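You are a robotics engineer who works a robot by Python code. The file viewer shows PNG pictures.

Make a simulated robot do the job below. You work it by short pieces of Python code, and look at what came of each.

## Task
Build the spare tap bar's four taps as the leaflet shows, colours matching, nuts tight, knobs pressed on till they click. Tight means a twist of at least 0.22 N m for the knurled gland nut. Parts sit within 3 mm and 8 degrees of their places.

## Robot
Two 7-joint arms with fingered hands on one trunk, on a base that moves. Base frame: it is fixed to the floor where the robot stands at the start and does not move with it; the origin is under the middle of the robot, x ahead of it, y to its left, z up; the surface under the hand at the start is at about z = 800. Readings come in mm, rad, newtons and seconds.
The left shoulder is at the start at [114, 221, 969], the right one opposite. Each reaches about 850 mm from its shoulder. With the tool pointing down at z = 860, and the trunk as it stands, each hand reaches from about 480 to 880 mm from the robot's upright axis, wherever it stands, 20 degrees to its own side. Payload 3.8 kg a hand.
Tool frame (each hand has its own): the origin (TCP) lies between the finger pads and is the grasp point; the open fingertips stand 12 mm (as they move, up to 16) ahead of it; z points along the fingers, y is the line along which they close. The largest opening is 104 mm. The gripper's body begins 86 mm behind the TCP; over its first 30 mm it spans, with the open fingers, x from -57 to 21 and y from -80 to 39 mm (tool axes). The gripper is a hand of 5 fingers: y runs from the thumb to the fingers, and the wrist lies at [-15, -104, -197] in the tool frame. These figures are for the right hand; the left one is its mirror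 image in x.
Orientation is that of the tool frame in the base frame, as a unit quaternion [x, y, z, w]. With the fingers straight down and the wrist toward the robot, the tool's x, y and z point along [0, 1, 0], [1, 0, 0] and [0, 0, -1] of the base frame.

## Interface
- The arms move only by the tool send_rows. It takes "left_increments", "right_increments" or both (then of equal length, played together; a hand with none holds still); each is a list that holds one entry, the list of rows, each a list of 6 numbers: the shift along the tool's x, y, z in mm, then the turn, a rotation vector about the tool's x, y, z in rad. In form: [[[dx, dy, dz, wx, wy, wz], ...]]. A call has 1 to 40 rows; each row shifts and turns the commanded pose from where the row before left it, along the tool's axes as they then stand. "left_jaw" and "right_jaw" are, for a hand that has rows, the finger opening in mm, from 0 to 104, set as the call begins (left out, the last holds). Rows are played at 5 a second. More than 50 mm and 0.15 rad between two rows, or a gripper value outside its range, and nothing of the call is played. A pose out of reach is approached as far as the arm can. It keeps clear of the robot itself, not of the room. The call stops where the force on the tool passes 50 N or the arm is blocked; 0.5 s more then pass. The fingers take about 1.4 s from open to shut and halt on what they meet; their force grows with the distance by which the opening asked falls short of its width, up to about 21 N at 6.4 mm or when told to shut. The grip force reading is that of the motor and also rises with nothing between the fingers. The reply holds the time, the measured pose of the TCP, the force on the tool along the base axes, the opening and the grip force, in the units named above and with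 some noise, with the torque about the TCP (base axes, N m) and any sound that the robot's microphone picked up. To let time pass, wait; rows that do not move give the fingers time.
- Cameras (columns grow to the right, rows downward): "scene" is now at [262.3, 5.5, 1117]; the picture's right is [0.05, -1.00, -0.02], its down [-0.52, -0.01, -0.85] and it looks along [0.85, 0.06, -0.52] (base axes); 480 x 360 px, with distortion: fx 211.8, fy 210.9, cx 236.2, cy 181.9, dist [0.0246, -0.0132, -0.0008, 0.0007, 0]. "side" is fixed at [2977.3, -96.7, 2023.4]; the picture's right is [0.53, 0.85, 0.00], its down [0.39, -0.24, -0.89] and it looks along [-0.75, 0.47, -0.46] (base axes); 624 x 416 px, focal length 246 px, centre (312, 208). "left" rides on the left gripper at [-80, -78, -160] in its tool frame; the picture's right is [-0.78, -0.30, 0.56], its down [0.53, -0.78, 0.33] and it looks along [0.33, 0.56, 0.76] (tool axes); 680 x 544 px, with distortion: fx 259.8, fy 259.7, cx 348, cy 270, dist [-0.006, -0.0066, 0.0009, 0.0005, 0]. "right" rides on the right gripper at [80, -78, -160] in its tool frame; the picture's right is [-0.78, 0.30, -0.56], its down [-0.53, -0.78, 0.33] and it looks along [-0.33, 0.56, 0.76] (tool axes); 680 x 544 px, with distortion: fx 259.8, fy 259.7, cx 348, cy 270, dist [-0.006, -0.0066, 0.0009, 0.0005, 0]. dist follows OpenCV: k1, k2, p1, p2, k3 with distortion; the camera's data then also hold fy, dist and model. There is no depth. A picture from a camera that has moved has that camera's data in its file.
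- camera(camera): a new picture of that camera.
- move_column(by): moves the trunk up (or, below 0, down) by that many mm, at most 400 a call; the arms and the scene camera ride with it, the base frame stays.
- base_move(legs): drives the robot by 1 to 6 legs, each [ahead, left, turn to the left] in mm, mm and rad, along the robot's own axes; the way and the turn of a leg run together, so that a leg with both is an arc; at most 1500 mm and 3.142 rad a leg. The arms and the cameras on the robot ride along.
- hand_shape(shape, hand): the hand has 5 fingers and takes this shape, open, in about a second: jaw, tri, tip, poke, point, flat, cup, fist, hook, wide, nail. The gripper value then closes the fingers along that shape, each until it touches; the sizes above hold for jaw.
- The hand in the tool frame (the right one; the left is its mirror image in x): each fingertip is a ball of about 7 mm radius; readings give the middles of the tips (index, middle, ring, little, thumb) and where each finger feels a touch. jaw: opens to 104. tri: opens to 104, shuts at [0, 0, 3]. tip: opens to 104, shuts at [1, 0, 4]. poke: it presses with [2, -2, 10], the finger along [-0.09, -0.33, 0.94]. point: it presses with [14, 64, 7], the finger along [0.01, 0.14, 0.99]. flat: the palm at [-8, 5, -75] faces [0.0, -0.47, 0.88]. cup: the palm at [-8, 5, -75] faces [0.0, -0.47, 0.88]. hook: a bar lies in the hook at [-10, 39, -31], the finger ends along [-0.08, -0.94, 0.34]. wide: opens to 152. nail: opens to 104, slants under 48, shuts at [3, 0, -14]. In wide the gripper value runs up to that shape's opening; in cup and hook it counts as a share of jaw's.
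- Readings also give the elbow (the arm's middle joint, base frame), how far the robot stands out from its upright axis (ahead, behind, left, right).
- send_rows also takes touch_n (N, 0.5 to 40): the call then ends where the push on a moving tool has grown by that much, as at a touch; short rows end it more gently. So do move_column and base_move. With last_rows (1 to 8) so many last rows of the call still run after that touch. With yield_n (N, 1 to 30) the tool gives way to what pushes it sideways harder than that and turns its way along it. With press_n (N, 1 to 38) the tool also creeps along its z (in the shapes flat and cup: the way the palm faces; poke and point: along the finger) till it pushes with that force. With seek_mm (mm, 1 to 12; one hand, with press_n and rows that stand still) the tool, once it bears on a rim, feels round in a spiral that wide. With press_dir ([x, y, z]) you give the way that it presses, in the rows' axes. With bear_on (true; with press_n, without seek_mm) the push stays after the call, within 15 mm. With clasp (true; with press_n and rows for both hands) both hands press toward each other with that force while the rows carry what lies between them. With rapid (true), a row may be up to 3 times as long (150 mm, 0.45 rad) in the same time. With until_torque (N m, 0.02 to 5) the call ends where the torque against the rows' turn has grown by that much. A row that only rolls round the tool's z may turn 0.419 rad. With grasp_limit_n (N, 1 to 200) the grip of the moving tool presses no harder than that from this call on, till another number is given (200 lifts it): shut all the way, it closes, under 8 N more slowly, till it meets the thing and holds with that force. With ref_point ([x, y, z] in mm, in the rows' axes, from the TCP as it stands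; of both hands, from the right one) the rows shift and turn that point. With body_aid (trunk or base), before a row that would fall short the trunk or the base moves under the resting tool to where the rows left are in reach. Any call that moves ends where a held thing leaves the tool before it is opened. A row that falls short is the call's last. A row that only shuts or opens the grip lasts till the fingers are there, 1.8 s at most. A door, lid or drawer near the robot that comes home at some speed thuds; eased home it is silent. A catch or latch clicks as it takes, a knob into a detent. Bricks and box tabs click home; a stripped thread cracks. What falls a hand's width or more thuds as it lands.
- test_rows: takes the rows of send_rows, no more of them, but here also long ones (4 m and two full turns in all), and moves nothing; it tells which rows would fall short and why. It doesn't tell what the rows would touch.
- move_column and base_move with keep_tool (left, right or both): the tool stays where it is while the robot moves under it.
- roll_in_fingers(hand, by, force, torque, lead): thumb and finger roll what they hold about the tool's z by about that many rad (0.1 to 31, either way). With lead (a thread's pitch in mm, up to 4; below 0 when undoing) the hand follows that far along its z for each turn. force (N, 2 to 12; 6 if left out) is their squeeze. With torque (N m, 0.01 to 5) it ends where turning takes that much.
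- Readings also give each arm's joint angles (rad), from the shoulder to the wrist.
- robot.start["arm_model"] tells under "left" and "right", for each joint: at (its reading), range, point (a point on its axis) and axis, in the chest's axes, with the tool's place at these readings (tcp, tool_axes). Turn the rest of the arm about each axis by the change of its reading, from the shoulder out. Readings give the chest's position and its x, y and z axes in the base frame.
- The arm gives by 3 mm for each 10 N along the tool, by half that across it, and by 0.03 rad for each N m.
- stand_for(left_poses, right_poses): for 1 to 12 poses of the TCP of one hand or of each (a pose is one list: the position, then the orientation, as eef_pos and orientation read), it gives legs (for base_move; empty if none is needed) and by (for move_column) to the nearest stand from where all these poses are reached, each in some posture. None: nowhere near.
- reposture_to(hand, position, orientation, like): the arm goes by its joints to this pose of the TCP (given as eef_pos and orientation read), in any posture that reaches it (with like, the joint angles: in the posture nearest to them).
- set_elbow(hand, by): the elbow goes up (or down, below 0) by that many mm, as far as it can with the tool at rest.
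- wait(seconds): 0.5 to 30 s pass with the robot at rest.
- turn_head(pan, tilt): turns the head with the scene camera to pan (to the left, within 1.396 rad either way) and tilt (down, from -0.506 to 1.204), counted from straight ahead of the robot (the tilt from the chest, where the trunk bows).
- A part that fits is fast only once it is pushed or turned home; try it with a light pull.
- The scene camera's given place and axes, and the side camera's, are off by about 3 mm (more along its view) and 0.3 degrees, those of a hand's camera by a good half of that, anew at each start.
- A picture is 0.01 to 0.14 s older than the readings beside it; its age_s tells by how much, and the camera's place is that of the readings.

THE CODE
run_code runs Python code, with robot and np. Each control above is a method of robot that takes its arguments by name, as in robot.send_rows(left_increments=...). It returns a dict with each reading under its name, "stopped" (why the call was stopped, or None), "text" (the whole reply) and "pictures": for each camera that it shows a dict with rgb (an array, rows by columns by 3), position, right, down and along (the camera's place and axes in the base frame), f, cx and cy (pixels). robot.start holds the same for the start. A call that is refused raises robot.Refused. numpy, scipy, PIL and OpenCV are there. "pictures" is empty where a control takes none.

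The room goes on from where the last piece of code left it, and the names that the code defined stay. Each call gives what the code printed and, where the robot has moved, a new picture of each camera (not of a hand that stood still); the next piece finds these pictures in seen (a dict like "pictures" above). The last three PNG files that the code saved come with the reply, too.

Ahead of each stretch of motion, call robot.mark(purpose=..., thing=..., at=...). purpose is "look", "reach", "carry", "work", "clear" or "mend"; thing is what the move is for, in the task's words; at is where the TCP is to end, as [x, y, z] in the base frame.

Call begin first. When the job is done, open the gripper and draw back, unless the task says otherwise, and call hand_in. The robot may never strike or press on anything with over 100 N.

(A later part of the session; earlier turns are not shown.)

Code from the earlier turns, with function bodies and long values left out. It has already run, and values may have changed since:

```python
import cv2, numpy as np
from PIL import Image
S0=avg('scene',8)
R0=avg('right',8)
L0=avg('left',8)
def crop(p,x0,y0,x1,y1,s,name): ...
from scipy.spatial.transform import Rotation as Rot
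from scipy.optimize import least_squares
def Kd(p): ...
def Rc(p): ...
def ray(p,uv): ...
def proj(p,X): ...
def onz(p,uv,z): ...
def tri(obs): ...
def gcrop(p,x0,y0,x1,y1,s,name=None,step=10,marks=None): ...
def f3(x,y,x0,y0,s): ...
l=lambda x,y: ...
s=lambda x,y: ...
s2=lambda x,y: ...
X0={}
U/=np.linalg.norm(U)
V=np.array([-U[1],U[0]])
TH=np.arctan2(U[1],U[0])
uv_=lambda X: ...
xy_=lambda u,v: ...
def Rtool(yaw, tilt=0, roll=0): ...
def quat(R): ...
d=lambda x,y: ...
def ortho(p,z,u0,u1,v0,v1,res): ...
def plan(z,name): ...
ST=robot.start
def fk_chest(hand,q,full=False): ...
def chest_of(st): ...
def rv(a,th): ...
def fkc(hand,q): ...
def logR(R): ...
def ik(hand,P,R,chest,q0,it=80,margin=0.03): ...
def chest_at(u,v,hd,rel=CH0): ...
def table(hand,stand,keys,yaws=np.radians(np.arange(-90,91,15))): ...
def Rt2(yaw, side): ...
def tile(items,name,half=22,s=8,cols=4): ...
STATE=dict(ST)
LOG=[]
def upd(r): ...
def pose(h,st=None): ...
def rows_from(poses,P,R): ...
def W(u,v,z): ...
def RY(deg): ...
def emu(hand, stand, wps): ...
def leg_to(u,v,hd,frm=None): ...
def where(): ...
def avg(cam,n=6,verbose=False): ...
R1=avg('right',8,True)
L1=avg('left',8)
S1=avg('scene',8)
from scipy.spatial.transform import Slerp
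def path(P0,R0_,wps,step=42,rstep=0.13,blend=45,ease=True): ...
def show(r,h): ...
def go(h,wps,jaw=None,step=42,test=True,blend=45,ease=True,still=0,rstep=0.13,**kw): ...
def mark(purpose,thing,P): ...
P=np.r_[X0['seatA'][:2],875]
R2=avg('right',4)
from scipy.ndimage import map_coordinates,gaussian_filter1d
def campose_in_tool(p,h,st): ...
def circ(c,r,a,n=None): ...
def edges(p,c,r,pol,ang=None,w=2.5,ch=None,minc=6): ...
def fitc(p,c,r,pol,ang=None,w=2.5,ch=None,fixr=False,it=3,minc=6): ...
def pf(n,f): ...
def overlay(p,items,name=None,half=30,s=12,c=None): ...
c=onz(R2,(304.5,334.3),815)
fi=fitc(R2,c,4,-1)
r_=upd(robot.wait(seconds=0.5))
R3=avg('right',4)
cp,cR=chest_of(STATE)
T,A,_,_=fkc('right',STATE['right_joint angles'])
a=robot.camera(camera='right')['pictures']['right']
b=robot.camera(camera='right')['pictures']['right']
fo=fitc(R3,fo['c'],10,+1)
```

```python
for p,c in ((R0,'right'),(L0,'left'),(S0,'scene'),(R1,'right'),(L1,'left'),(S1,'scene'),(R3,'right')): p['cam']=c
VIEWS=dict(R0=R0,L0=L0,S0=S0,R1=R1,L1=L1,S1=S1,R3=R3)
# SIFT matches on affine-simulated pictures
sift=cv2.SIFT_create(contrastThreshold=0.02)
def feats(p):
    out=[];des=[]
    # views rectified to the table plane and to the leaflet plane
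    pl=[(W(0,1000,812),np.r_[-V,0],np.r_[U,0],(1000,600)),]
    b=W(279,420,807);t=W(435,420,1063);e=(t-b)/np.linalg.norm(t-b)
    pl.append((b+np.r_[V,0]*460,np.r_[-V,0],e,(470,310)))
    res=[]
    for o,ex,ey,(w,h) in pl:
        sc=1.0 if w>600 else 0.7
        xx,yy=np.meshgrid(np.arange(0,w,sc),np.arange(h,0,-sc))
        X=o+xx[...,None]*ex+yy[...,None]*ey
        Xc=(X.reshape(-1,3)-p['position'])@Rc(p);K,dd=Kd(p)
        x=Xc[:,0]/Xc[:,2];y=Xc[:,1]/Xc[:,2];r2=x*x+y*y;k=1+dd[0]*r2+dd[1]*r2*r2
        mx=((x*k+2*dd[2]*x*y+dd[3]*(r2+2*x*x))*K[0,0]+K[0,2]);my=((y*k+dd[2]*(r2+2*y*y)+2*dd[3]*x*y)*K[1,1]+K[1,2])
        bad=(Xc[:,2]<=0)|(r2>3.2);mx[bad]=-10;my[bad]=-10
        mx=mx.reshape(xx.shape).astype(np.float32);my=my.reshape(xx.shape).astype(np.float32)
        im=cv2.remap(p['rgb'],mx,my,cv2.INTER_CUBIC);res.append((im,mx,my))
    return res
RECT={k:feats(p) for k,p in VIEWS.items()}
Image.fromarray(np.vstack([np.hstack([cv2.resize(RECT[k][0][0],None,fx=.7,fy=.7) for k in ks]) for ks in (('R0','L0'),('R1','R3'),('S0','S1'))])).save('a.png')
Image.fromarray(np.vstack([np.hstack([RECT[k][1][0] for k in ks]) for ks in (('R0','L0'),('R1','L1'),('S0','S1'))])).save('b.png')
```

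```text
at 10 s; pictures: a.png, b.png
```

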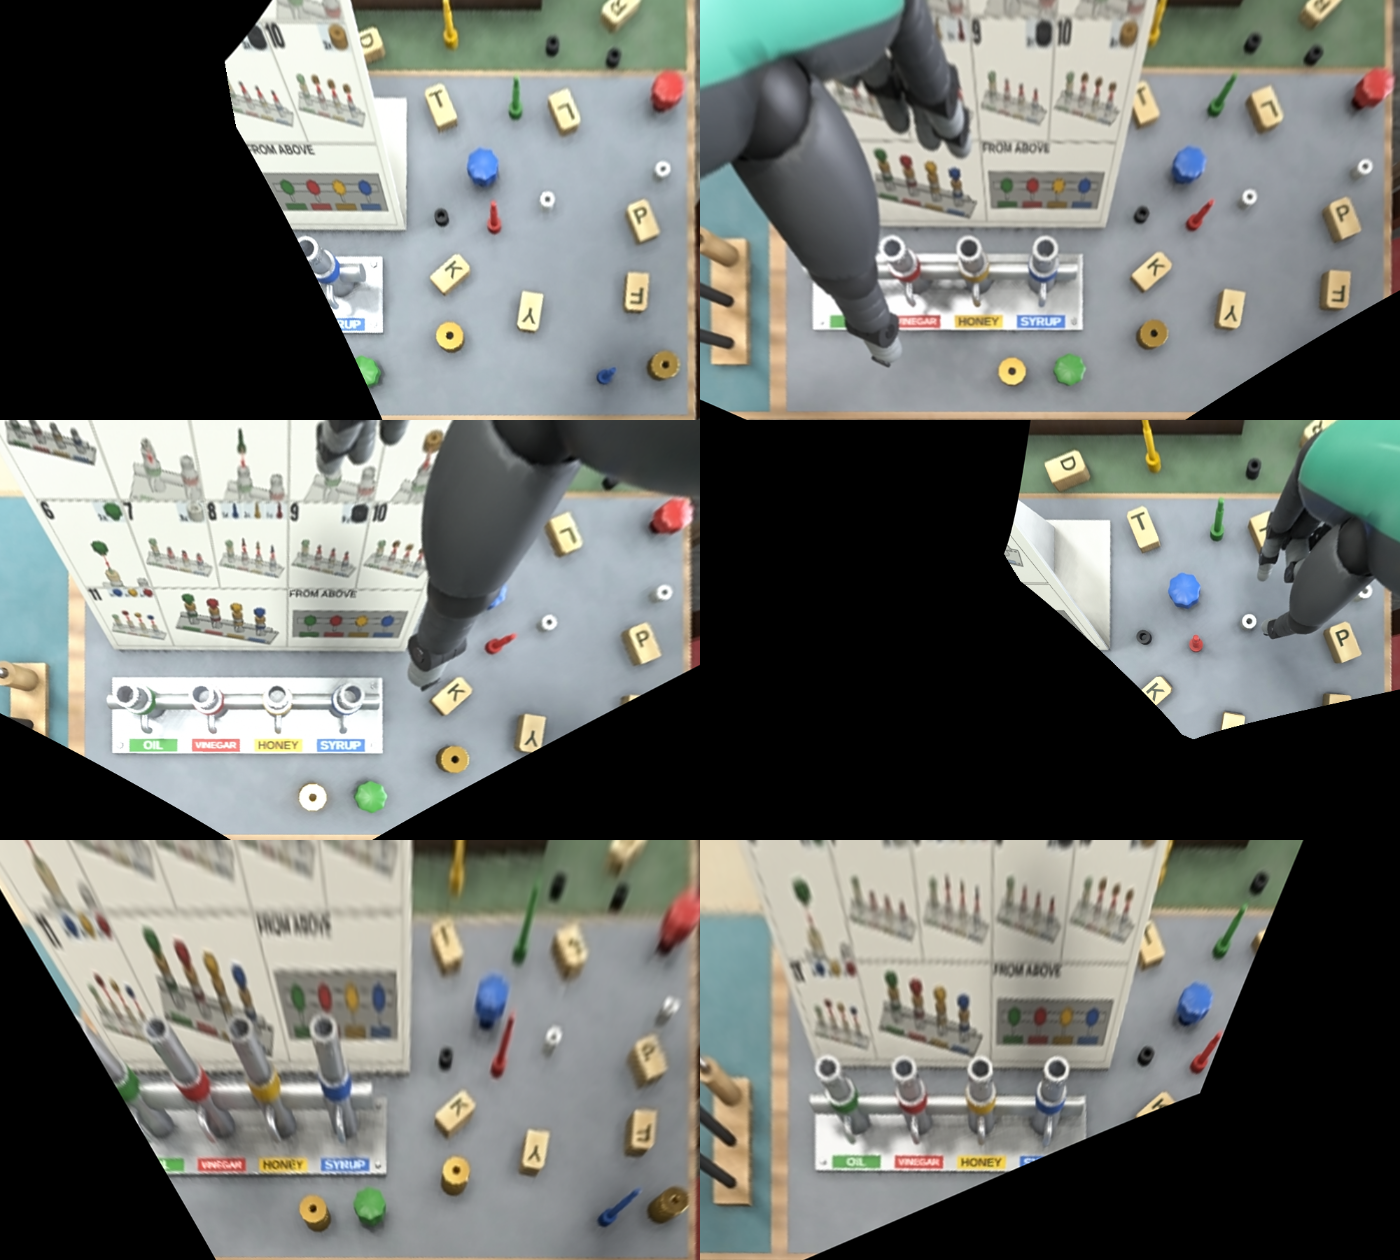

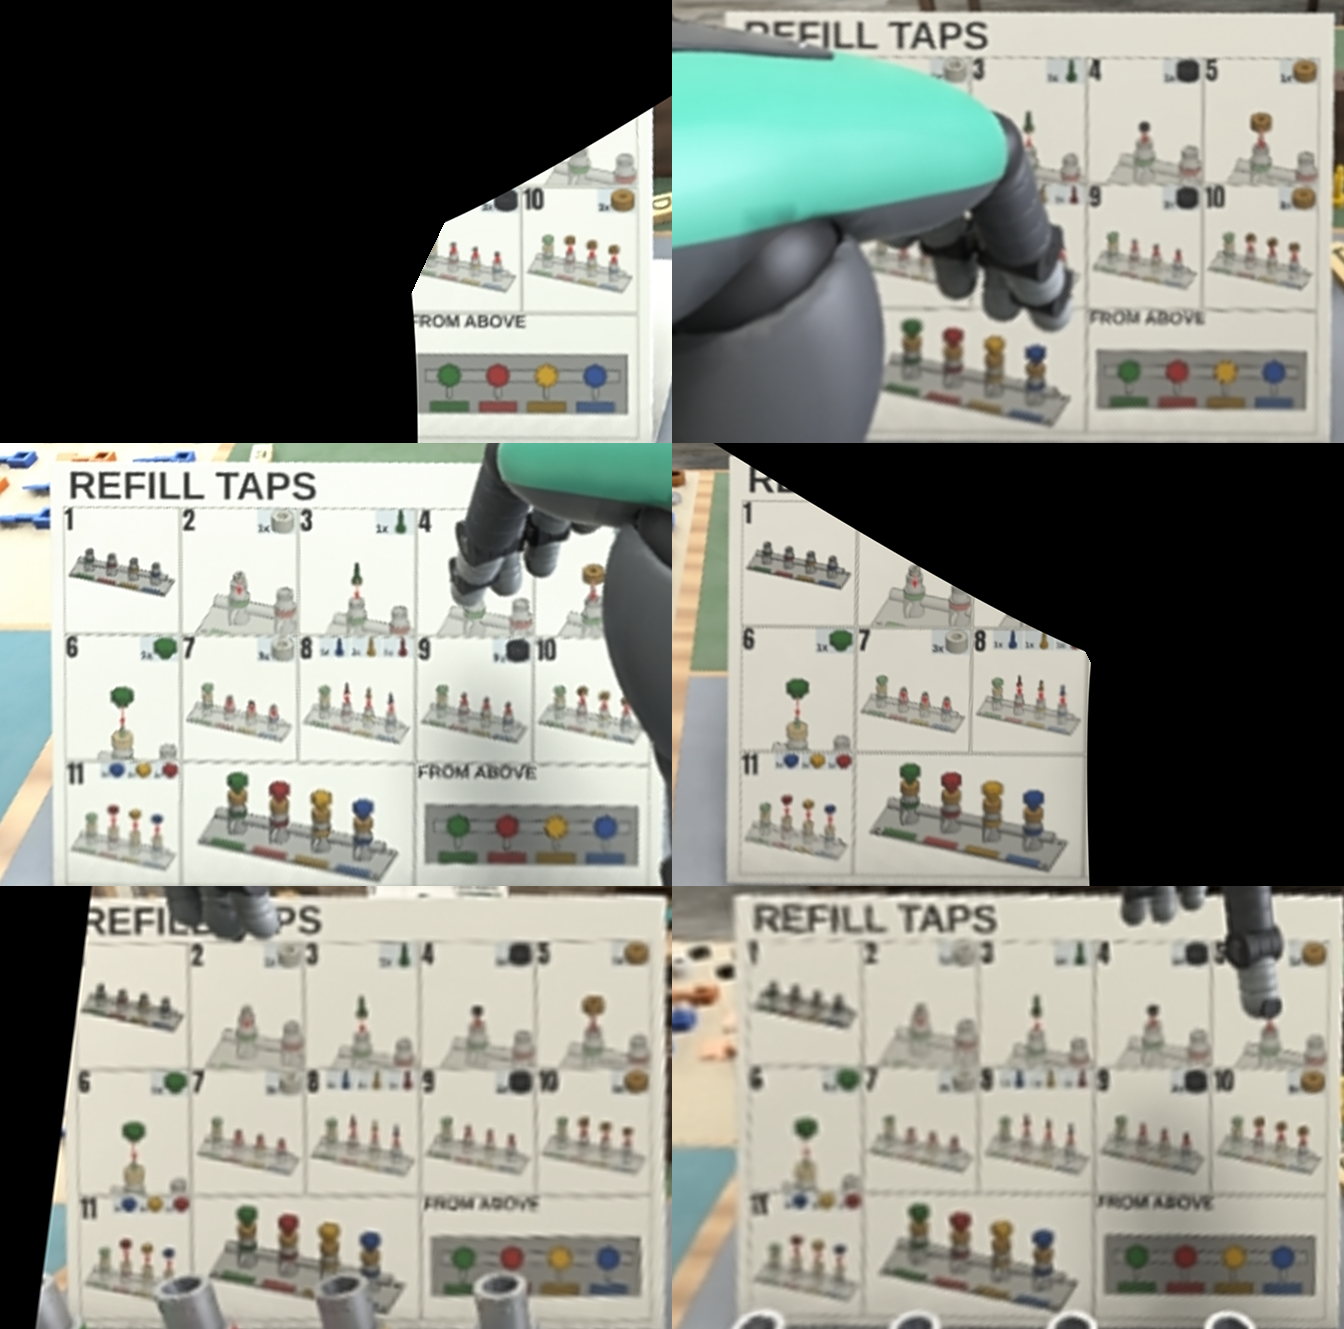

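```python
def patch(p,X,ex,ey,half,res=0.5):
    g=np.arange(-half,half+1e-6,res);xx,yy=np.meshgrid(g,g)
    P3=(X+xx[...,None]*ex+yy[...,None]*ey).reshape(-1,3)
    Xc=(P3-p['position'])@Rc(p);K,dd=Kd(p)
    if (Xc[:,2]<=20).any(): return None
    x=Xc[:,0]/Xc[:,2];y=Xc[:,1]/Xc[:,2];r2=x*x+y*y;k=1+dd[0]*r2+dd[1]*r2*r2
    mx=((x*k+2*dd[2]*x*y+dd[3]*(r2+2*x*x))*K[0,0]+K[0,2]);my=((y*k+dd[2]*(r2+2*y*y)+2*dd[3]*x*y)*K[1,1]+K[1,2])
    H,Wd=p['rgb'].shape[:2]
    if r2.max()>3.2 or mx.min()<0 or my.min()<0 or mx.max()>Wd-1 or my.max()>H-1: return None
    im=cv2.remap(p['rgb'].astype(np.float32),mx.reshape(xx.shape).astype(np.float32),my.reshape(xx.shape).astype(np.float32),cv2.INTER_CUBIC)
    return im
def prep(im):
    g=im.mean(2);return (cv2.GaussianBlur(g,(0,0),2.0)-cv2.GaussianBlur(g,(0,0),8)).astype(np.float32)
def match(pr,p,X,ex,ey,half=14,srch=9,res=0.5,thr=0.85):
    a=patch(pr,X,ex,ey,half+2,res);b=patch(p,X,ex,ey,half+srch,res)
    if a is None or b is None: return None
    a=prep(a)[4:-4,4:-4]
    if a.std()<3: return None
    m=cv2.matchTemplate(prep(b),a,cv2.TM_CCOEFF_NORMED);j,i=np.unravel_index(m.argmax(),m.shape)
    if m.max()<thr or min(i,j)==0 or max(i,j)>=m.shape[0]-1: return None
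    Hs=np.array([[m[j,i-1]-2*m[j,i]+m[j,i+1],(m[j+1,i+1]+m[j-1,i-1]-m[j+1,i-1]-m[j-1,i+1])/4],[0,m[j-1,i]-2*m[j,i]+m[j+1,i]]]);Hs[1,0]=Hs[0,1]
    if np.linalg.eigvalsh(Hs).max()>-0.006: return None
    dxy=-np.linalg.solve(Hs,[(m[j,i+1]-m[j,i-1])/2,(m[j+1,i]-m[j-1,i])/2])
    o=(np.array([i,j])+dxy)*res-srch
    return proj(p,X+o[0]*ex+o[1]*ey)
b_=W(277,420,807);t_=W(433,420,1063);EL=(t_-b_)/np.linalg.norm(t_-b_);V3=np.r_[V,0];U3=np.r_[U,0]
LM=[]
for a in np.arange(20,420,28):
    for h_ in np.arange(25,290,28): LM.append((b_+V3*a+EL*h_,V3,EL))
for v in np.arange(485,830,30): LM.append((W(135,v,809),V3,U3))
for k,(x,y) in dict(T=(440,105),L=(564,111),P=(642,221),F=(636,292),Y=(530,311),K=(450,273),R=(620,10)).items():
    LM.append((W(600-y/0.7,1000-x/0.7,813),V3,U3))
OBS=[]  # (landmark, view, uv)
PT0={}
for i,(X,ex,ey) in enumerate(LM):
    best=[]
    for ref in ('R1','L0','R0','L1'):
        if patch(VIEWS[ref],X,ex,ey,16) is None: continue
        o=[(i,ref,proj(VIEWS[ref],X))]
        for k,p in VIEWS.items():
            if k!=ref:
                m=match(VIEWS[ref],p,X,ex,ey)
                if m is not None:o.append((i,k,m))
        if len(o)>len(best):best=o
    if len(best)>=3: OBS+=best;PT0[i]=X
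print(len(PT0),len(OBS))
CIR={'seatA':(X0['seatA'],10,1),'seatB':(X0['seatB'],10,1),'nutA':(np.r_[X0['nutA'][:2],821],5.3,-1),'nutB':(X0['nutB'],5.3,-1),'tapB':(W(196,513,888),10.5,-1),'tapY':(W(196,606,888),10.5,-1),'tapR':(W(196,699,888),10.5,-1),'tapG':(W(196,792,888),10.5,-1)}
ims=[]
for n,(X,r,pol) in CIR.items():
    for k,p in VIEWS.items():
        if patch(p,X,V3,U3,12) is None: continue
        try: f=fitc(p,X,r,pol,w=4,it=4)
        except Exception as e: continue
        ok=f['res']<0.25 and abs(f['r']-r)<1.2 and f['n']>45
        print(n,k,np.round(uv_(f['c']),1),'r %.2f res %.2f n %d'%(f['r'],f['res'],f['n']),ok)
        if ok: OBS.append((n,k,proj(p,f['c'])));PT0[n]=X
```

```text
134 513
seatA R0 [313.4 218.6] r 10.56 res 0.22 n 72 True
seatA L0 [316.7 217.7] r 10.19 res 0.18 n 72 True
seatA S0 [315.2 211.2] r 10.48 res 0.54 n 72 False
seatA R1 [310.  218.2] r 10.55 res 0.19 n 72 True
seatA R3 [311.8 216.9] r 10.03 res 0.07 n 72 True
seatB R0 [357.5  54.5] r 10.46 res 0.12 n 72 True
seatB L0 [360.4  52.7] r 10.17 res 0.25 n 72 True
seatB S0 [360.4  44. ] r 10.37 res 0.61 n 72 False
seatB R1 [353.   53.7] r 10.60 res 0.02 n 72 True
seatB R3 [355.1  53.1] r 10.41 res 0.11 n 50 True
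nutA L0 [ 68.5 554.4] r 5.23 res 0.12 n 72 True
nutA S0 [ 66.1 549.5] r 5.21 res 0.16 n 72 True
nutA R1 [ 72.8 551.8] r 6.91 res 0.06 n 12 False
nutB R0 [117.5 356.2] r 5.40 res 0.14 n 72 True
nutB L0 [121.2 356.2] r 5.02 res 0.14 n 72 True
nutB S0 [118. 351.] r 5.25 res 0.21 n 72 True
nutB R1 [115.6 355.6] r 5.17 res 0.11 n 72 True
tapB L0 [200.8 512.9] r 9.96 res 0.16 n 72 True
tapB S0 [201.2 509.2] r 9.65 res 0.21 n 72 True
tapB R1 [194.3 512.4] r 10.13 res 0.11 n 72 True
tapB S1 [201.8 507.5] r 10.18 res 0.17 n 72 True
tapY L0 [201.1 603. ] r 9.95 res 0.16 n 72 True
tapY S0 [196.3 606.4] r 11.68 res 1.20 n 51 False
tapY R1 [194.4 602.7] r 9.89 res 0.13 n 72 True
tapY S1 [204.  605.3] r 12.49 res 1.50 n 42 False
tapR L0 [201.2 693.3] r 9.78 res 0.19 n 72 True
tapR S0 [200.  699.9] r 13.02 res 1.28 n 44 False
tapR R1 [193.3 700.6] r 9.56 res 0.45 n 16 False
tapR L1 [195.2 700.4] r 11.96 res 0.31 n 25 False
tapR S1 [196.3 699.1] r 12.71 res 1.11 n 27 False
tapG L0 [  56652.1 -104561.9] r 121382.11 res 3611.30 n 9 False
tapG R1 [195.1 789.8] r 12.77 res 0.80 n 31 False
tapG L1 [196.6 790.4] r 11.80 res 0.50 n 19 False
tapG S1 [201.4 785.4] r 12.52 res 1.20 n 47 False
at 10 s; pictures: none, as the robot has not moved
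```

```python
OBS=[o for o in OBS if not (isinstance(o[0],str) and o[0] in('tapY','tapR','tapG'))]
for n,X in {'tapY':W(198,602,888),'tapR':W(198,692,888),'tapG':W(198,783,888)}.items():
    for k,p in VIEWS.items():
        if patch(p,X,V3,U3,12) is None or (n,k)==('tapG','L0'): continue
        f=fitc(p,X,10,-1,w=3,it=4);ok=f['res']<0.25 and abs(f['r']-10)<1.0 and f['n']>40
        print(n,k,np.round(uv_(f['c']),1),'r %.2f res %.2f n %d'%(f['r'],f['res'],f['n']),ok)
        if ok: OBS.append((n,k,proj(p,f['c'])));PT0[n]=X
def corr(p,x):
    R=Rc(p);q=dict(p);q['position']=p['position']+R@x[:3];R2_=R@Rot.from_rotvec(x[3:]).as_matrix()
    q['right'],q['down'],q['along']=R2_.T;return q
def BA(OBS,VIEWS,PT0,pv=(0.3,0.0005),verbose=True):
    ids=[i for i in PT0 if sum(o[0]==i for o in OBS)>=2];ix={k:j for j,k in enumerate(ids)}
    cams=['right','left','scene'];vs=list(VIEWS)
    byv={k:([ix[o[0]] for o in OBS if o[1]==k and o[0] in ix],np.array([o[2] for o in OBS if o[1]==k and o[0] in ix])) for k in vs}
    sig={'right':np.r_[[1.8]*3,[.003]*3],'left':np.r_[[1.8]*3,[.003]*3],'scene':np.r_[[3.5]*3,[.005]*3]}
    sv=np.r_[[pv[0]]*3,[pv[1]]*3]
    def cams_of(x): return {k:corr(VIEWS[k],x[6*cams.index(VIEWS[k]['cam']):][:6]*sig[VIEWS[k]['cam']]+x[18+6*j:24+6*j]*sv) for j,k in enumerate(vs)}
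    def pts_of(C):
        A=np.zeros((len(ids),3,3));b=np.zeros((len(ids),3))
        for k in vs:
            if not len(byv[k][0]):continue
            v=ray(C[k],byv[k][1]);w=1/np.sum((np.array([PT0[ids[i]] for i in byv[k][0]])-C[k]['position'])**2,1)
            M=(np.eye(3)-v[:,:,None]*v[:,None,:])*w[:,None,None];np.add.at(A,byv[k][0],M);np.add.at(b,byv[k][0],M@C[k]['position'])
        return np.linalg.solve(A,b[...,None])[...,0]
    def fun(x):
        C=cams_of(x);X=pts_of(C)
        r=np.concatenate([(proj(C[k],X[byv[k][0]])-byv[k][1]).ravel()/0.2 for k in vs if len(byv[k][0])])
        return np.r_[np.sign(r)*np.sqrt(4*np.log1p(r*r/4)),x]
    sol=least_squares(fun,np.zeros(18+6*len(vs)));x=sol.x;C=cams_of(x);X=pts_of(C)
    M={c:x[6*j:6*j+6]*sig[c] for j,c in enumerate(cams)}
    if verbose:
        print('cost',sol.cost)
        for c in cams:print(c,np.round(M[c][:3],2),np.round(M[c][3:],4))
        for j,k in enumerate(vs):
            if len(byv[k][0]):print(k,len(byv[k][0]),'med px %.2f'%np.median(np.linalg.norm(proj(C[k],X[byv[k][0]])-byv[k][1],axis=1)),np.round(x[18+6*j:24+6*j],1))
        for k in ids:
            if isinstance(k,str):print(k,np.round(X[ix[k]],1),np.round(uv_(X[ix[k]]),1))
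    return M,{k:X[ix[k]] for k in ids},C
MOUNT,XB,CB=BA(OBS,VIEWS,PT0)
print([np.round(XB[i][2],1) for i in XB if not isinstance(i,str) and XB[i][2]<820])
```

```text
tapY L0 [201.1 603. ] r 9.96 res 0.16 n 72 True
tapY S0 [200.5 599.2] r 9.85 res 0.26 n 72 False
tapY R1 [194.4 602.7] r 9.90 res 0.13 n 72 True
tapY S1 [202.1 598.2] r 10.07 res 0.18 n 72 True
tapR L0 [201.2 693.3] r 9.77 res 0.19 n 72 True
tapR S0 [200.5 688.9] r 9.77 res 0.23 n 72 True
tapR R1 [194.5 693.1] r 9.80 res 0.13 n 72 True
tapR L1 [200.3 694.6] r 10.15 res 0.09 n 72 True
tapR S1 [202.4 689. ] r 9.83 res 0.03 n 72 True
tapG R1 [194.6 783.5] r 9.87 res 0.13 n 72 True
tapG L1 [200.7 784.6] r 10.06 res 0.11 n 72 True
tapG S1 [202.8 779.5] r 9.85 res 0.13 n 72 True
cost 88.0487017935436
right [ 1.35 -1.02  3.39] [-0.0009  0.0032 -0.0002]
left [ 0.55 -0.62 -0.83] [-0.0028  0.0048  0.0001]
scene [0.3  0.76 0.97] [-0.0026 -0.0064  0.0011]
R0 28 med px 0.07 [-0.7  1.   0.4 -1.6 -0.6  0.3]
L0 84 med px 0.06 [-0.3 -1.   0.7  0.6 -0.6  0.4]
S0 114 med px 0.05 [ 0.6 -0.4 -1.   0.5  0.  -0.5]
R1 128 med px 0.05 [ 0.8 -1.1  0.   1.6  0.7 -0.4]
L1 60 med px 0.06 [ 0.4  0.9 -0.7 -0.7  0.9 -0.3]
S1 125 med px 0.05 [-0.5  0.4  1.  -0.5 -0.1  0.5]
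R3 3 med px 0.04 [ 0.1 -0.  -0.2 -0.1  0.1  0.1]
seatA [808.2 -48.6 812.6] [315.8 214.3]
seatB [ 895.4 -193.6  813.3] [358.4  50.5]
nutA [473.6 205.4 818.3] [ 66.9 552.7]
nutB [581.4  28.8 818.5] [120.3 352.8]
tapB [611.8 203.1 888. ] [198.8 511.3]
tapY [586.5 289.5 887.8] [199.  601.3]
tapR [561.1 376.  887.7] [199.2 691.5]
tapG [535.8 462.5 887.6] [199.4 781.7]
[np.float64(805.6), np.float64(805.7), np.float64(805.7), np.float64(805.6), np.float64(805.8), np.float64(805.6), np.float64(805.9), np.float64(806.0), np.float64(805.7), np.float64(806.1), np.float64(805.7), np.float64(805.5), np.float64(813.2), np.float64(813.4), np.float64(813.3), np.float64(813.0), np.float64(812.7)]
at 10 s; pictures: none, as the robot has not moved
```

```python
def cam(c,n=3):
    p=avg(c,n);q=corr(p,MOUNT[c]) if c in MOUNT else p;q['raw']=p;return q
def cc(p):
    q=corr(p,MOUNT[p['cam']]);q['raw']=p;return q
HE={}
def set_he(h,samples):
    ts=[];Rs=[]
    for p,st in samples:
        t,R=campose_in_tool(p,h,st);ts.append(t);Rs.append(R)
    print(np.round(ts,2));HE[h]=(np.mean(ts,0),Rot.from_matrix(np.array(Rs)).mean().as_matrix())
    print(np.round(HE[h][1].T,4))
set_he('right',[(R0,ST),(R1,LOG[1]),(R3,STATE)]);set_he('left',[(L0,ST),(L1,STATE)])
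def tool_of(p):
    """tool pose from the hand camera's pose"""
    raw=p['raw'];t,R=HE[raw['cam']];Rt=Rc(raw)@R.T;return raw['position']-Rt@t,Rt
C3=cc(R3);Pt,Rt=tool_of(C3);print(Pt,pose('right')[0],Rt[:,2])
def spheres(p,items,name=None,half=50,s=10,c=None):
    c=proj(p,np.array(items[0][0],float)) if c is None else c
    x0=max(0,int(c[0])-half);y0=max(0,int(c[1])-half);im=gcrop(p,x0,y0,x0+2*half,y0+2*half,s)
    for X,r in items:
        v=X-p['position'];v/=np.linalg.norm(v);e1=np.cross(v,[0,0,1.]);e1/=np.linalg.norm(e1);e2=np.cross(v,e1);a=np.linspace(0,2*np.pi,40,endpoint=False)
        for m in proj(p,X+r*(np.outer(np.cos(a),e1)+np.outer(np.sin(a),e2))): cv2.circle(im,(int(round((m[0]-x0+.5)*s)),int(round((m[1]-y0+.5)*s))),2,(255,0,255),-1)
    if name: Image.fromarray(im).save(name)
    return im
tips=np.array(STATE['right_fingertips'])[[0,4]]
spheres(C3,[(Pt+Rt@t,7) for t in tips],'a.png',c=(338,325),half=55)
f=fitc(C3,np.r_[XB['seatA'][:2],813],10,1);pf('seat',f);print(Rt.T@(f['c']-Pt))
f=fitc(C3,np.r_[onz(C3,(121,246),810)],10,-1);pf('pack',f)
```

```text
[[  79.77  -77.13 -160.2 ]
 [  80.58  -77.41 -159.53]
 [  81.45  -76.51 -158.71]]
[[-0.7767  0.2952 -0.5564]
 [-0.5338 -0.7775  0.3326]
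 [-0.3344  0.5553  0.7615]]
[[ -78.7   -78.2  -160.  ]
 [ -79.27  -74.94 -159.07]]
[[-0.7768 -0.2964  0.5557]
 [ 0.5341 -0.7775  0.3319]
 [ 0.3337  0.5546  0.7623]]
[807.30558435 -46.87260786 875.48561257] [807.1 -47.4 876.1] [ 0.00325141 -0.00505344 -0.99998195]
seat [807.93 -48.52 813.  ] r 10.10 res 0.08 n 72
[-1.3896663  -0.09567993 62.49482288]
pack [745.01  90.24 810.  ] r 9.83 res 0.07 n 48
at 10 s; pictures: a.png
```

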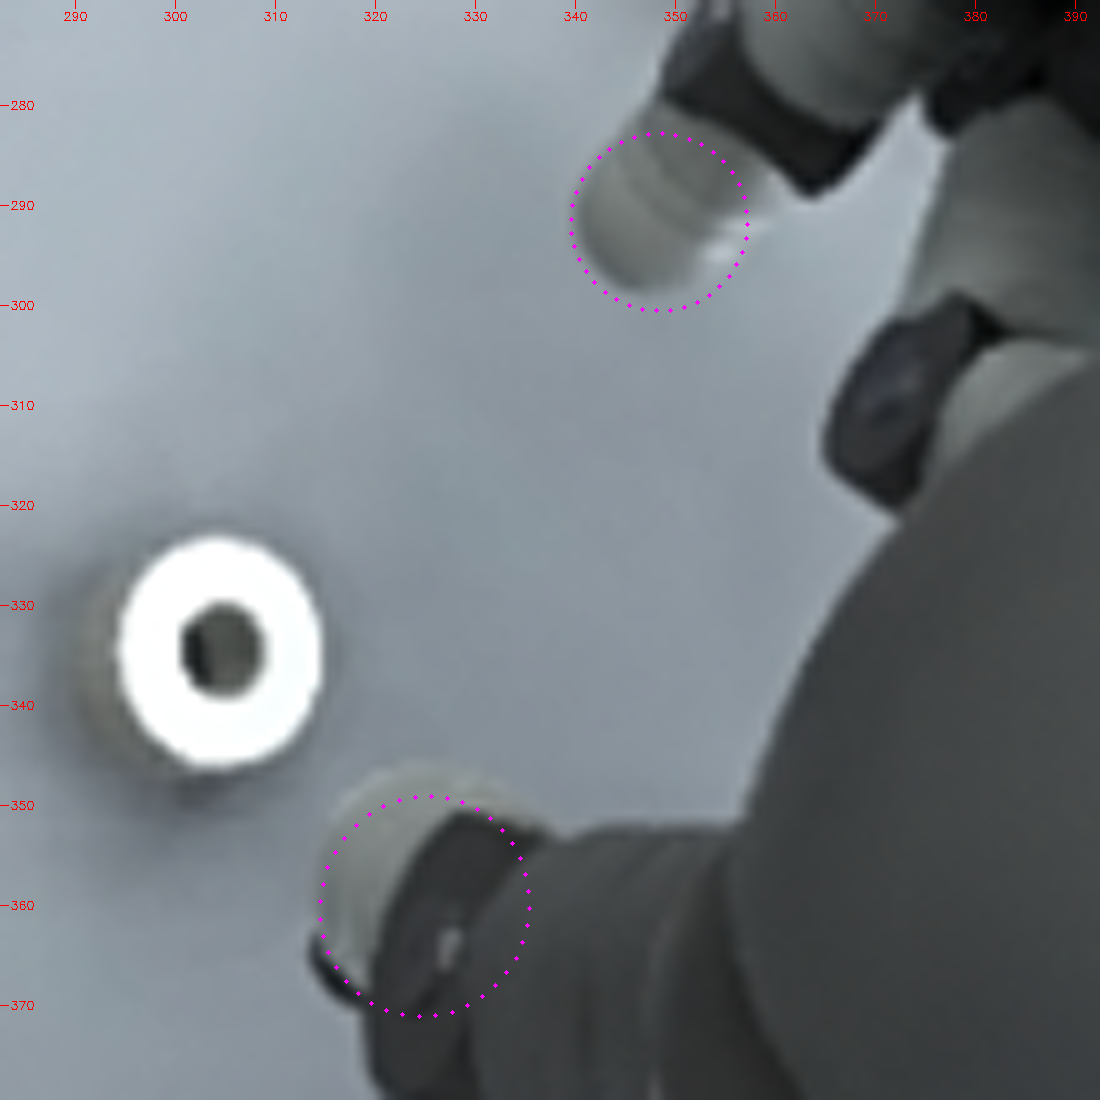

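```python
def tpose(h):
    p=robot.camera(camera=h)['pictures'][h];p=dict(p);p['cam']=h
    return tool_of({'raw':p})
def go(h,wps,jaw=None,step=42,test=True,blend=45,ease=True,still=0,rstep=0.13,**kw):
    P,R=tpose(h);rows=rows_from(path(P,R,wps,step=step,blend=blend,ease=ease,rstep=rstep),P,R)+[[0.]*6]*still
    return send(h,rows,jaw,test,**kw)
def send(h,rows,jaw=None,test=False,**kw):
    assert len(rows)<=40,len(rows)
    rows=[[float(x) for x in r] for r in rows]
    if test:
        t=robot.test_rows(**{h+'_increments':[rows]})['text']
        if not t.startswith('every row'): raise RuntimeError('NOT MOVED: '+t)
    a={h+'_increments':[rows]}
    if jaw is not None:a[h+'_jaw']=float(jaw)
    r=upd(robot.send_rows(**a,**kw));show(r,h);tp(h);return r
def tp(h):
    P,R=tpose(h);print('     by camera',np.round(P,2),'uv',np.round(uv_(P),2),'z-axis',np.round(R[:,2],4),'tips',np.array(STATE[h+'_fingertips'])[[0,4]].tolist())
c=np.array([807.95,-48.5,0])
r_=go('right',[(c+[0,0,822],RY(5))],jaw=32,step=25)
C4=cam('right');f=fitc(C4,np.r_[c[:2],813],10,1);pf('seat',f)
r_=go('right',[(c+[0,0,812],RY(5))],step=1.2,ease=False,touch_n=2)
C5=cam('right');f=fitc(C5,np.r_[c[:2],813],10,1);pf('seat',f)
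gcrop(C5,290,270,400,380,10,'a.png');
```

```text
t 11.0 right stop: None | xyz [808.3 -48.4 822.4] uv [316.  214.5] yaw 5.1 z-axis [-0.004  0.005 -1.   ] | F [0.0, 0.3, -0.9] T [-0.02, 0.03, 0.03] | w 31.8 g 0.1
   > right joints allow a turn about the tool's z of: [3.316, -0.175]
     by camera [806.8  -48.45 822.98] uv [314.54 214.85] z-axis [-0.0043  0.0045 -1.    ] tips [[1.1, 23.2, 4.4], [-0.3, -24.5, 3.1]]
seat [807.21 -49.67 813.  ] r 10.05 res 0.08 n 71
t 13.4 right stop: None | xyz [809.2 -49.5 812.1] uv [316.5 213.2] yaw 4.6 z-axis [-0.005  0.003 -1.   ] | F [1.3, 0.2, 0.8] T [-0.03, 0.06, 0.01] | w 32.0 g 0.0
   > right_touch: [-, -, -, -, [3.7, -27.0, 12.5]]
   > right joints allow a turn about the tool's z of: [3.142, -0.175]
     by camera [807.75 -50.43 812.23] uv [314.89 212.69] z-axis [-0.0033  0.0033 -1.    ] tips [[1.1, 23.2, 4.4], [-0.3, -24.5, 3.1]]
seat [807.47 -50.48 813.  ] r 10.05 res 0.07 n 72
at 13 s; pictures: scene, right, side, a.png
```

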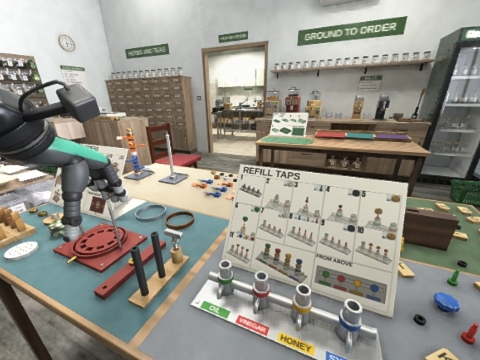

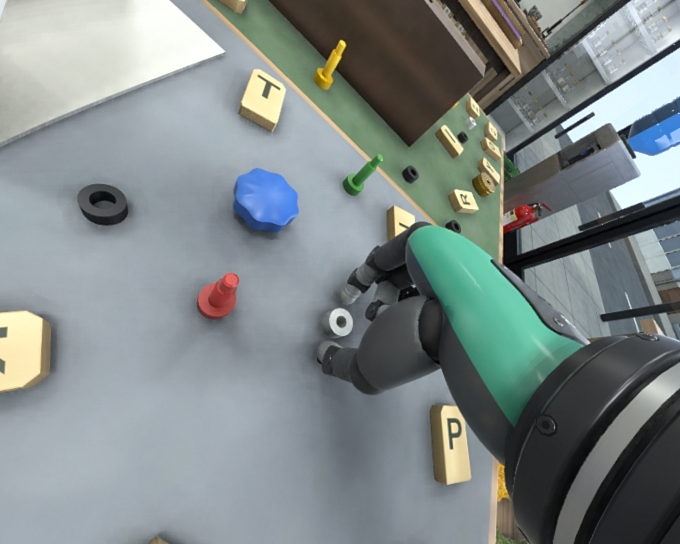

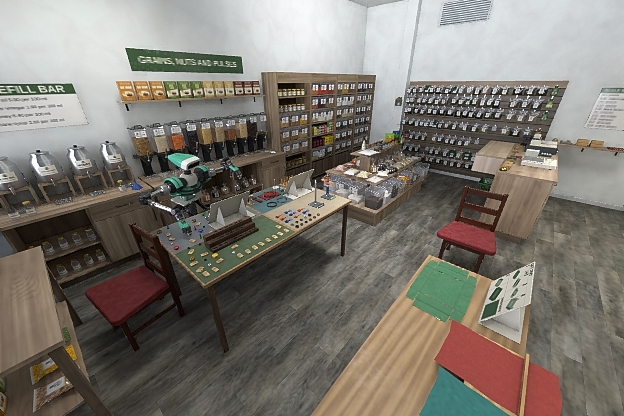

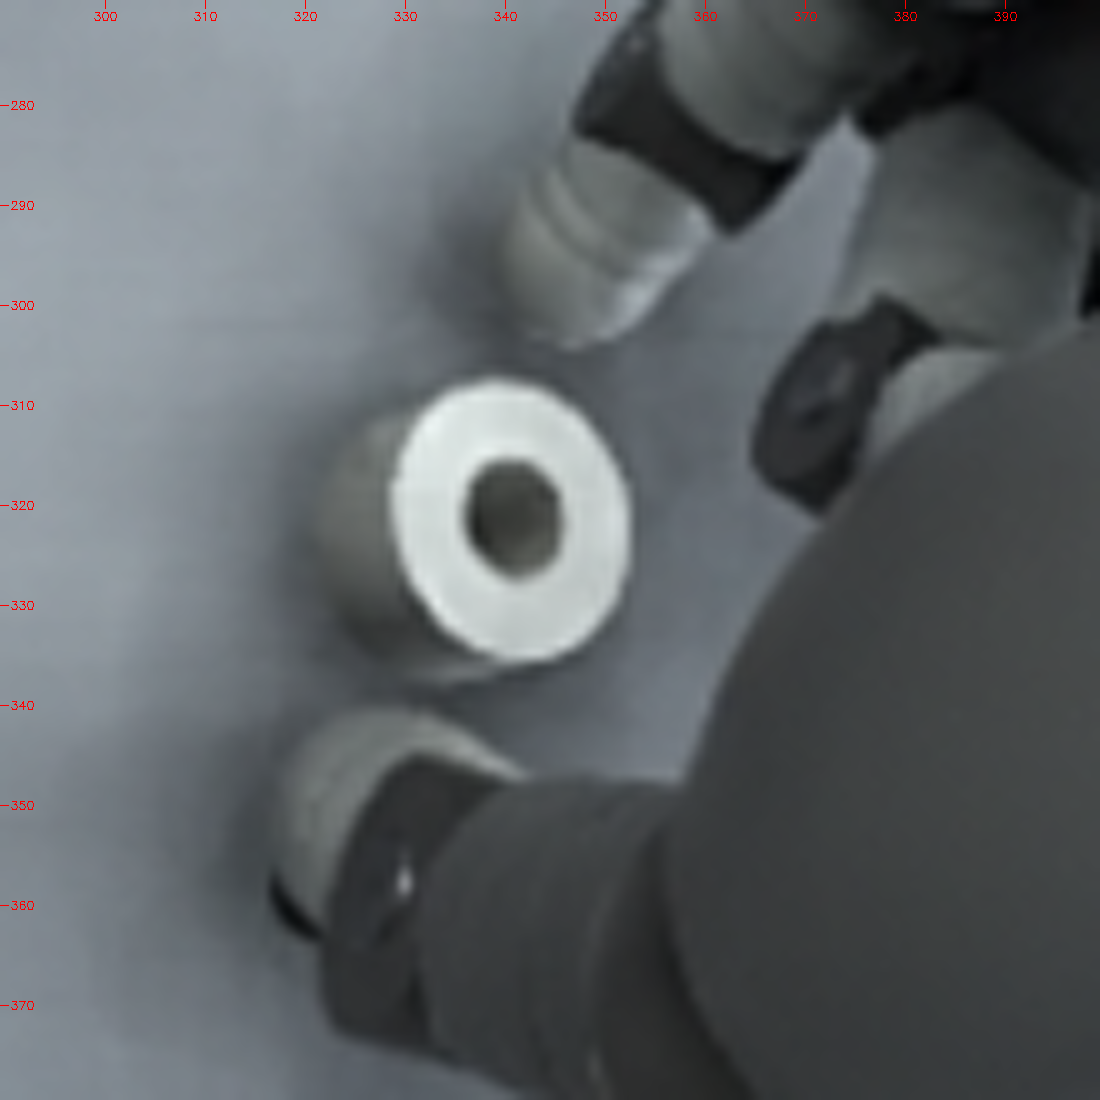

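```python
def az(p,c):
    d=p['position']-c;return np.arctan2(d[1],d[0])
def fit_height(p,c,r,h0,pol=0,span=0.9,w=3,minc=2):
    a=az(p,c)+np.linspace(-span,span,25);h=h0
    for it in range(3):
        E=edges(p,c-[0,0,h],r,pol,a,w if it==0 else 1.5,minc=minc)
        fn=lambda q:np.linalg.norm(onz(p,E[:,1:3],c[2]-q[0])[:,:2]-c[:2],axis=1)-r
        h=least_squares(fn,[h],loss='cauchy',f_scale=0.2).x[0]
    return h,len(E)
f=fitc(C5,np.r_[c[:2],813],10,1);print(fit_height(C5,f['c'],f['r'],10))
fp=fitc(C5,onz(C5,(103,201),810),5.2,-1,w=3);pf('pack hole',fp)
fq=fitc(C5,fp['c'],10,-1,ang=az(C5,fp['c'])+np.pi+np.linspace(-1.5,1.5,40));pf('pack outer',fq);print(fit_height(C5,fp['c'],fq['r'],7,-1))
im1=overlay(C5,[(f['c'],f['r']),(f['c']-[0,0,10],f['r'],(0,255,0))],half=30,s=11)
im2=overlay(C5,[(fp['c'],fp['r']),(fp['c'],fq['r']),(fp['c']-[0,0,7],fq['r'],(0,255,0))],half=30,s=11)
Image.fromarray(np.hstack([im1,im2])).save('a.png')
# pose of the close views against the far ones
VIEWS.update(C4=C4['raw'],C5=C5['raw'])
CV={k:cc(p) for k,p in VIEWS.items()}
for n,X in dict(T=W(450,371.5,813),K=W(210,357,813),P=W(284,83,813),D=W(530,475,813)).items():
    for k in ('R3','C4','C5'):
        if patch(CV[k],X,V3,U3,16) is not None:print(n,k,match(CV['R0'],CV[k],X,V3,U3,half=10,srch=4,thr=0.7),proj(CV[k],X))
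for n,X,r,pol in (('packA',fp['c'],5.2,-1),('seatA',f['c'],10,1)):
    for k in ('R3','C4','C5'):
        g=fitc(CV[k],X,r,pol,w=3);print(n,k,np.round(g['c'],2),round(g['r'],2))
```

```text
(np.float64(11.593442029738071), 23)
pack hole [744.57  89.2  810.  ] r 5.34 res 0.04 n 68
pack outer [744.54  89.18 810.  ] r 9.78 res 0.05 n 40
(np.float64(9.75778586682734), 25)
T R3 None [244.77085648 141.44414873]
T C4 [259.05165217 101.56011028] [259.95290868  99.64938768]
T C5 [259.21392285  90.01261071] [258.85331189  86.65143283]
P R3 [395.23973101 434.58217855] [395.74535533 433.26265493]
P C4 [440.91729166 444.50058361] [440.45774921 441.01460823]
P C5 [451.07565056 445.01972898] [450.10234955 440.80276471]
D R3 [208.30231904  44.01784433] [209.10319447  42.70386663]
packA R3 [745.14  90.41 810.  ] 5.3
packA C4 [743.99  90.16 810.  ] 5.33
packA C5 [744.57  89.2  810.  ] 5.34
seatA R3 [807.93 -48.52 813.  ] 10.09
seatA C4 [807.21 -49.68 813.  ] 10.05
seatA C5 [807.47 -50.48 813.  ] 10.05
at 13 s; pictures: a.png
```

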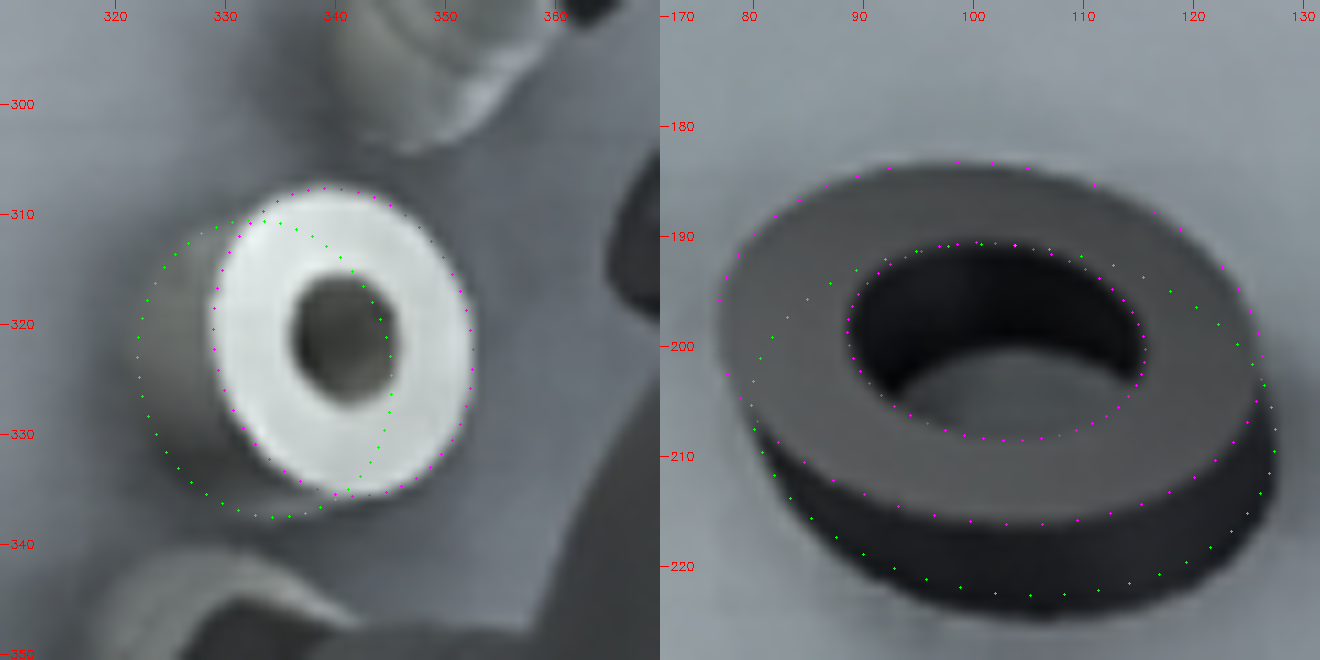

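```python
def intool(p,X):
    P,R=tool_of(p);return R.T@(np.array(X)-P)
print(intool(C5,f['c']))
cs=f['c'].copy()
r_=go('right',[(np.r_[cs[:2],815.3],RY(5))],step=3,ease=False)
C6=cam('right');f=fitc(C6,cs,10,1);pf('seat',f);print(intool(C6,f['c']))
r_=send('right',[[0]*6],jaw=0,grasp_limit_n=10)
C7=cam('right');f=fitc(C7,cs,10,1);pf('seat',f);print(intool(C7,f['c']))
Image.fromarray(np.hstack([gcrop(C6,300,280,380,360,8),gcrop(C7,300,280,380,360,8)])).save('a.png')
```

```text
[ 0.06011535 -0.27821583 -0.76982716]
t 14.1 right stop: None | xyz [808.5 -49.  813.4] uv [316.  213.8] yaw 5.1 z-axis [ 0.001 -0.006 -1.   ] | F [0.3, -0.2, -0.8] T [0.02, 0.02, 0.03] | w 32.0 g 0.0
   > right joints allow a turn about the tool's z of: [3.316, -0.175]
     by camera [809.02 -49.51 814.36] uv [316.37 213.2 ] z-axis [ 0.0012 -0.0047 -1.    ] tips [[1.1, 23.2, 4.4], [-0.3, -24.5, 3.1]]
seat [808.69 -49.84 813.  ] r 10.05 res 0.08 n 71
[-0.1746692  -0.42714333  1.3595164 ]
t 15.6 right stop: None | xyz [808.6 -49.2 813.4] uv [316.1 213.6] yaw 5.1 z-axis [ 0.001 -0.006 -1.   ] | F [0.5, 0.7, -0.1] T [-0.02, -0.04, -0.02] | w 16.8 g 9.7
   > left_mean force: [0.08, 0.07, 0.01]
   > right_mean force: [-0.4, 0.02, 0.24]
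   > right_touch: [[0.5, 11.5, 4.4], -, -, -, [0.6, -8.2, 2.9]]
   > right joints allow a turn about the tool's z of: [3.316, -0.175]
     by camera [809.1  -49.7  814.34] uv [316.39 213.  ] z-axis [ 0.0011 -0.0043 -1.    ] tips [[-0.8, 16.1, 4.2], [0.1, -14.1, 3.2]]
seat [811.18 -48.98 813.  ] r 9.98 res 0.09 n 59
[-0.08567382  2.20719438  1.33707286]
at 16 s; pictures: scene, right, side, a.png
```

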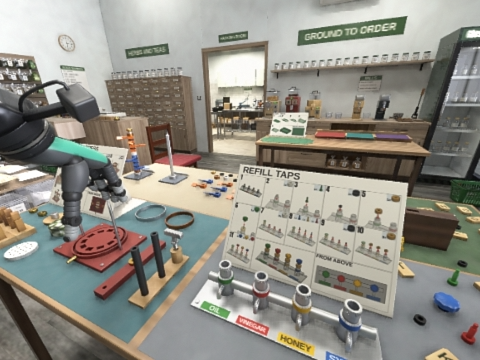

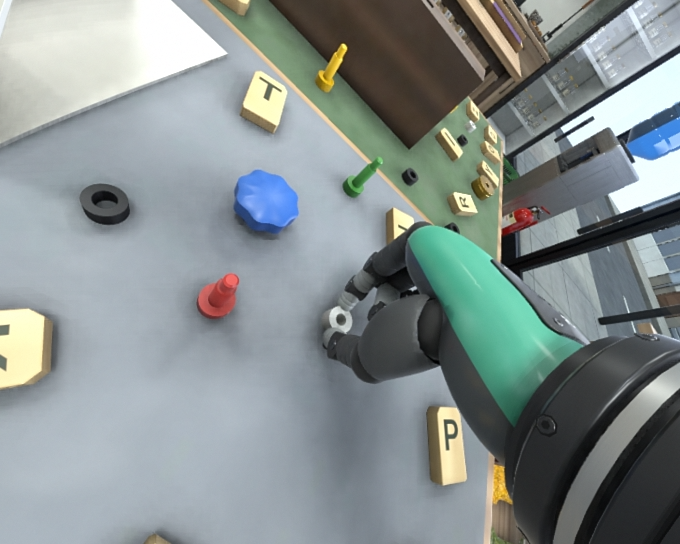

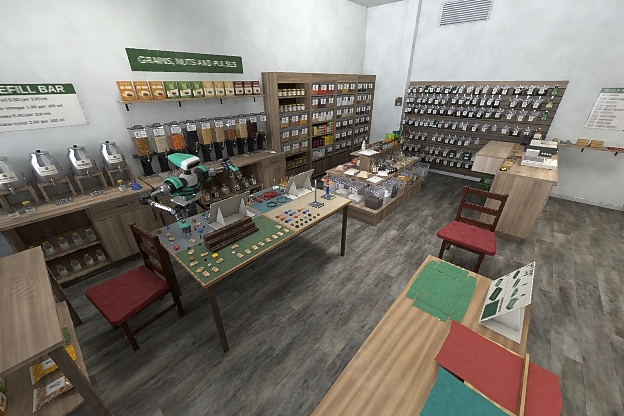

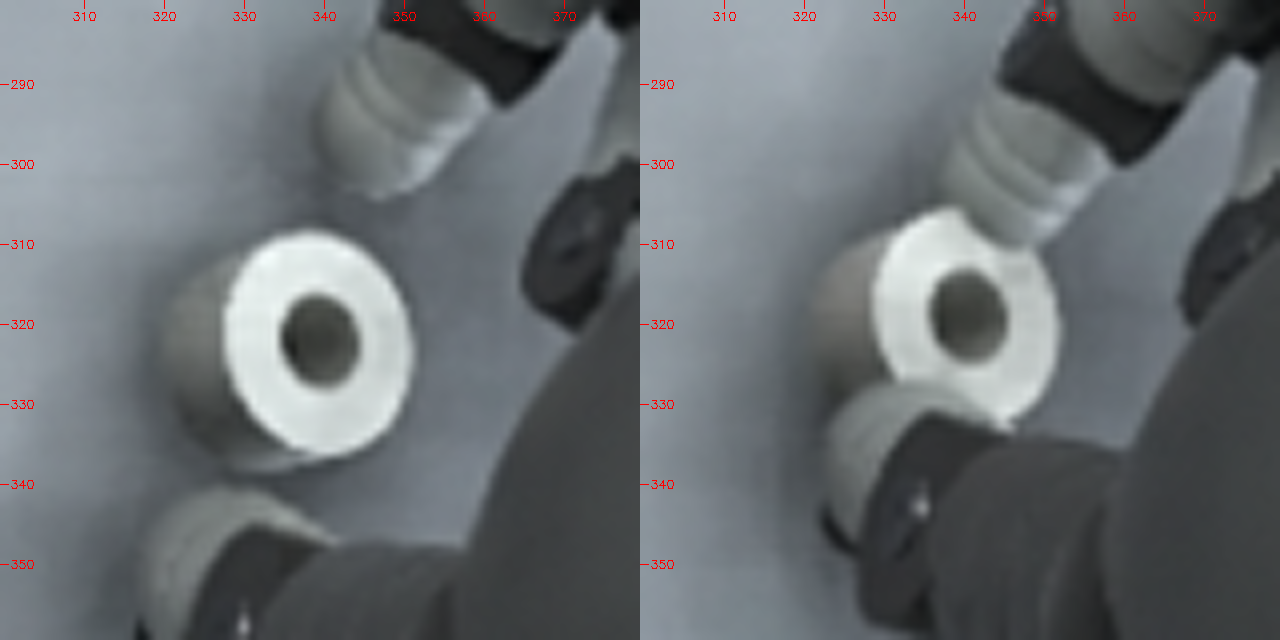

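```python
TAP={k:XB['tap'+k].copy() for k in 'GRYB'}
for k in TAP:TAP[k][2]=887.8
held=intool(C7,f['c']);print(held)
Rp=RY(30)
def tcp_for(X,off,R): return np.array(X)-R@np.array(off)
Pg=tcp_for(TAP['G']+[0,0,12+30],held,Rp)
mark('carry','white seat washer',Pg-[0,0,32])
P,R=tpose('right')
r_=go('right',[(P+[0,0,70],RY(5)),(W(215,400,950),RY(12)),(Pg+[0,0,20],Rp),(Pg,Rp)])
print(r_['right_joint angles'],r_['right_elbow'])
C8=cam('right');gcrop(C8,270,270,380,380,10,'a.png');
```

```text
[-0.08567382  2.20719438  1.33707286]
t 19.7 right stop: None | xyz [535.7 463.  930.7] uv [199.4 782.1] yaw 29.9 z-axis [-0.003 -0.001 -1.   ] | F [0.2, -0.2, 0.1] T [-0.03, 0.02, 0.0] | w 15.6 g 10.1
   > right_touch: [[1.1, 11.7, 3.9], -, -, -, [0.3, -8.3, 2.8]]
   > right joints allow a turn about the tool's z of: [1.396, -0.698]
     by camera [535.08 462.78 930.82] uv [198.77 782.11] z-axis [ 0.e+00  9.e-04 -1.e+00] tips [[1.4, 15.7, 4.5], [-0.1, -12.9, 3.6]]
[1.717, 0.262, -1.393, 1.538, -2.208, 1.428, -2.047] [550.4, 59.1, 1076.9]
at 20 s; pictures: scene, right, side, a.png
```

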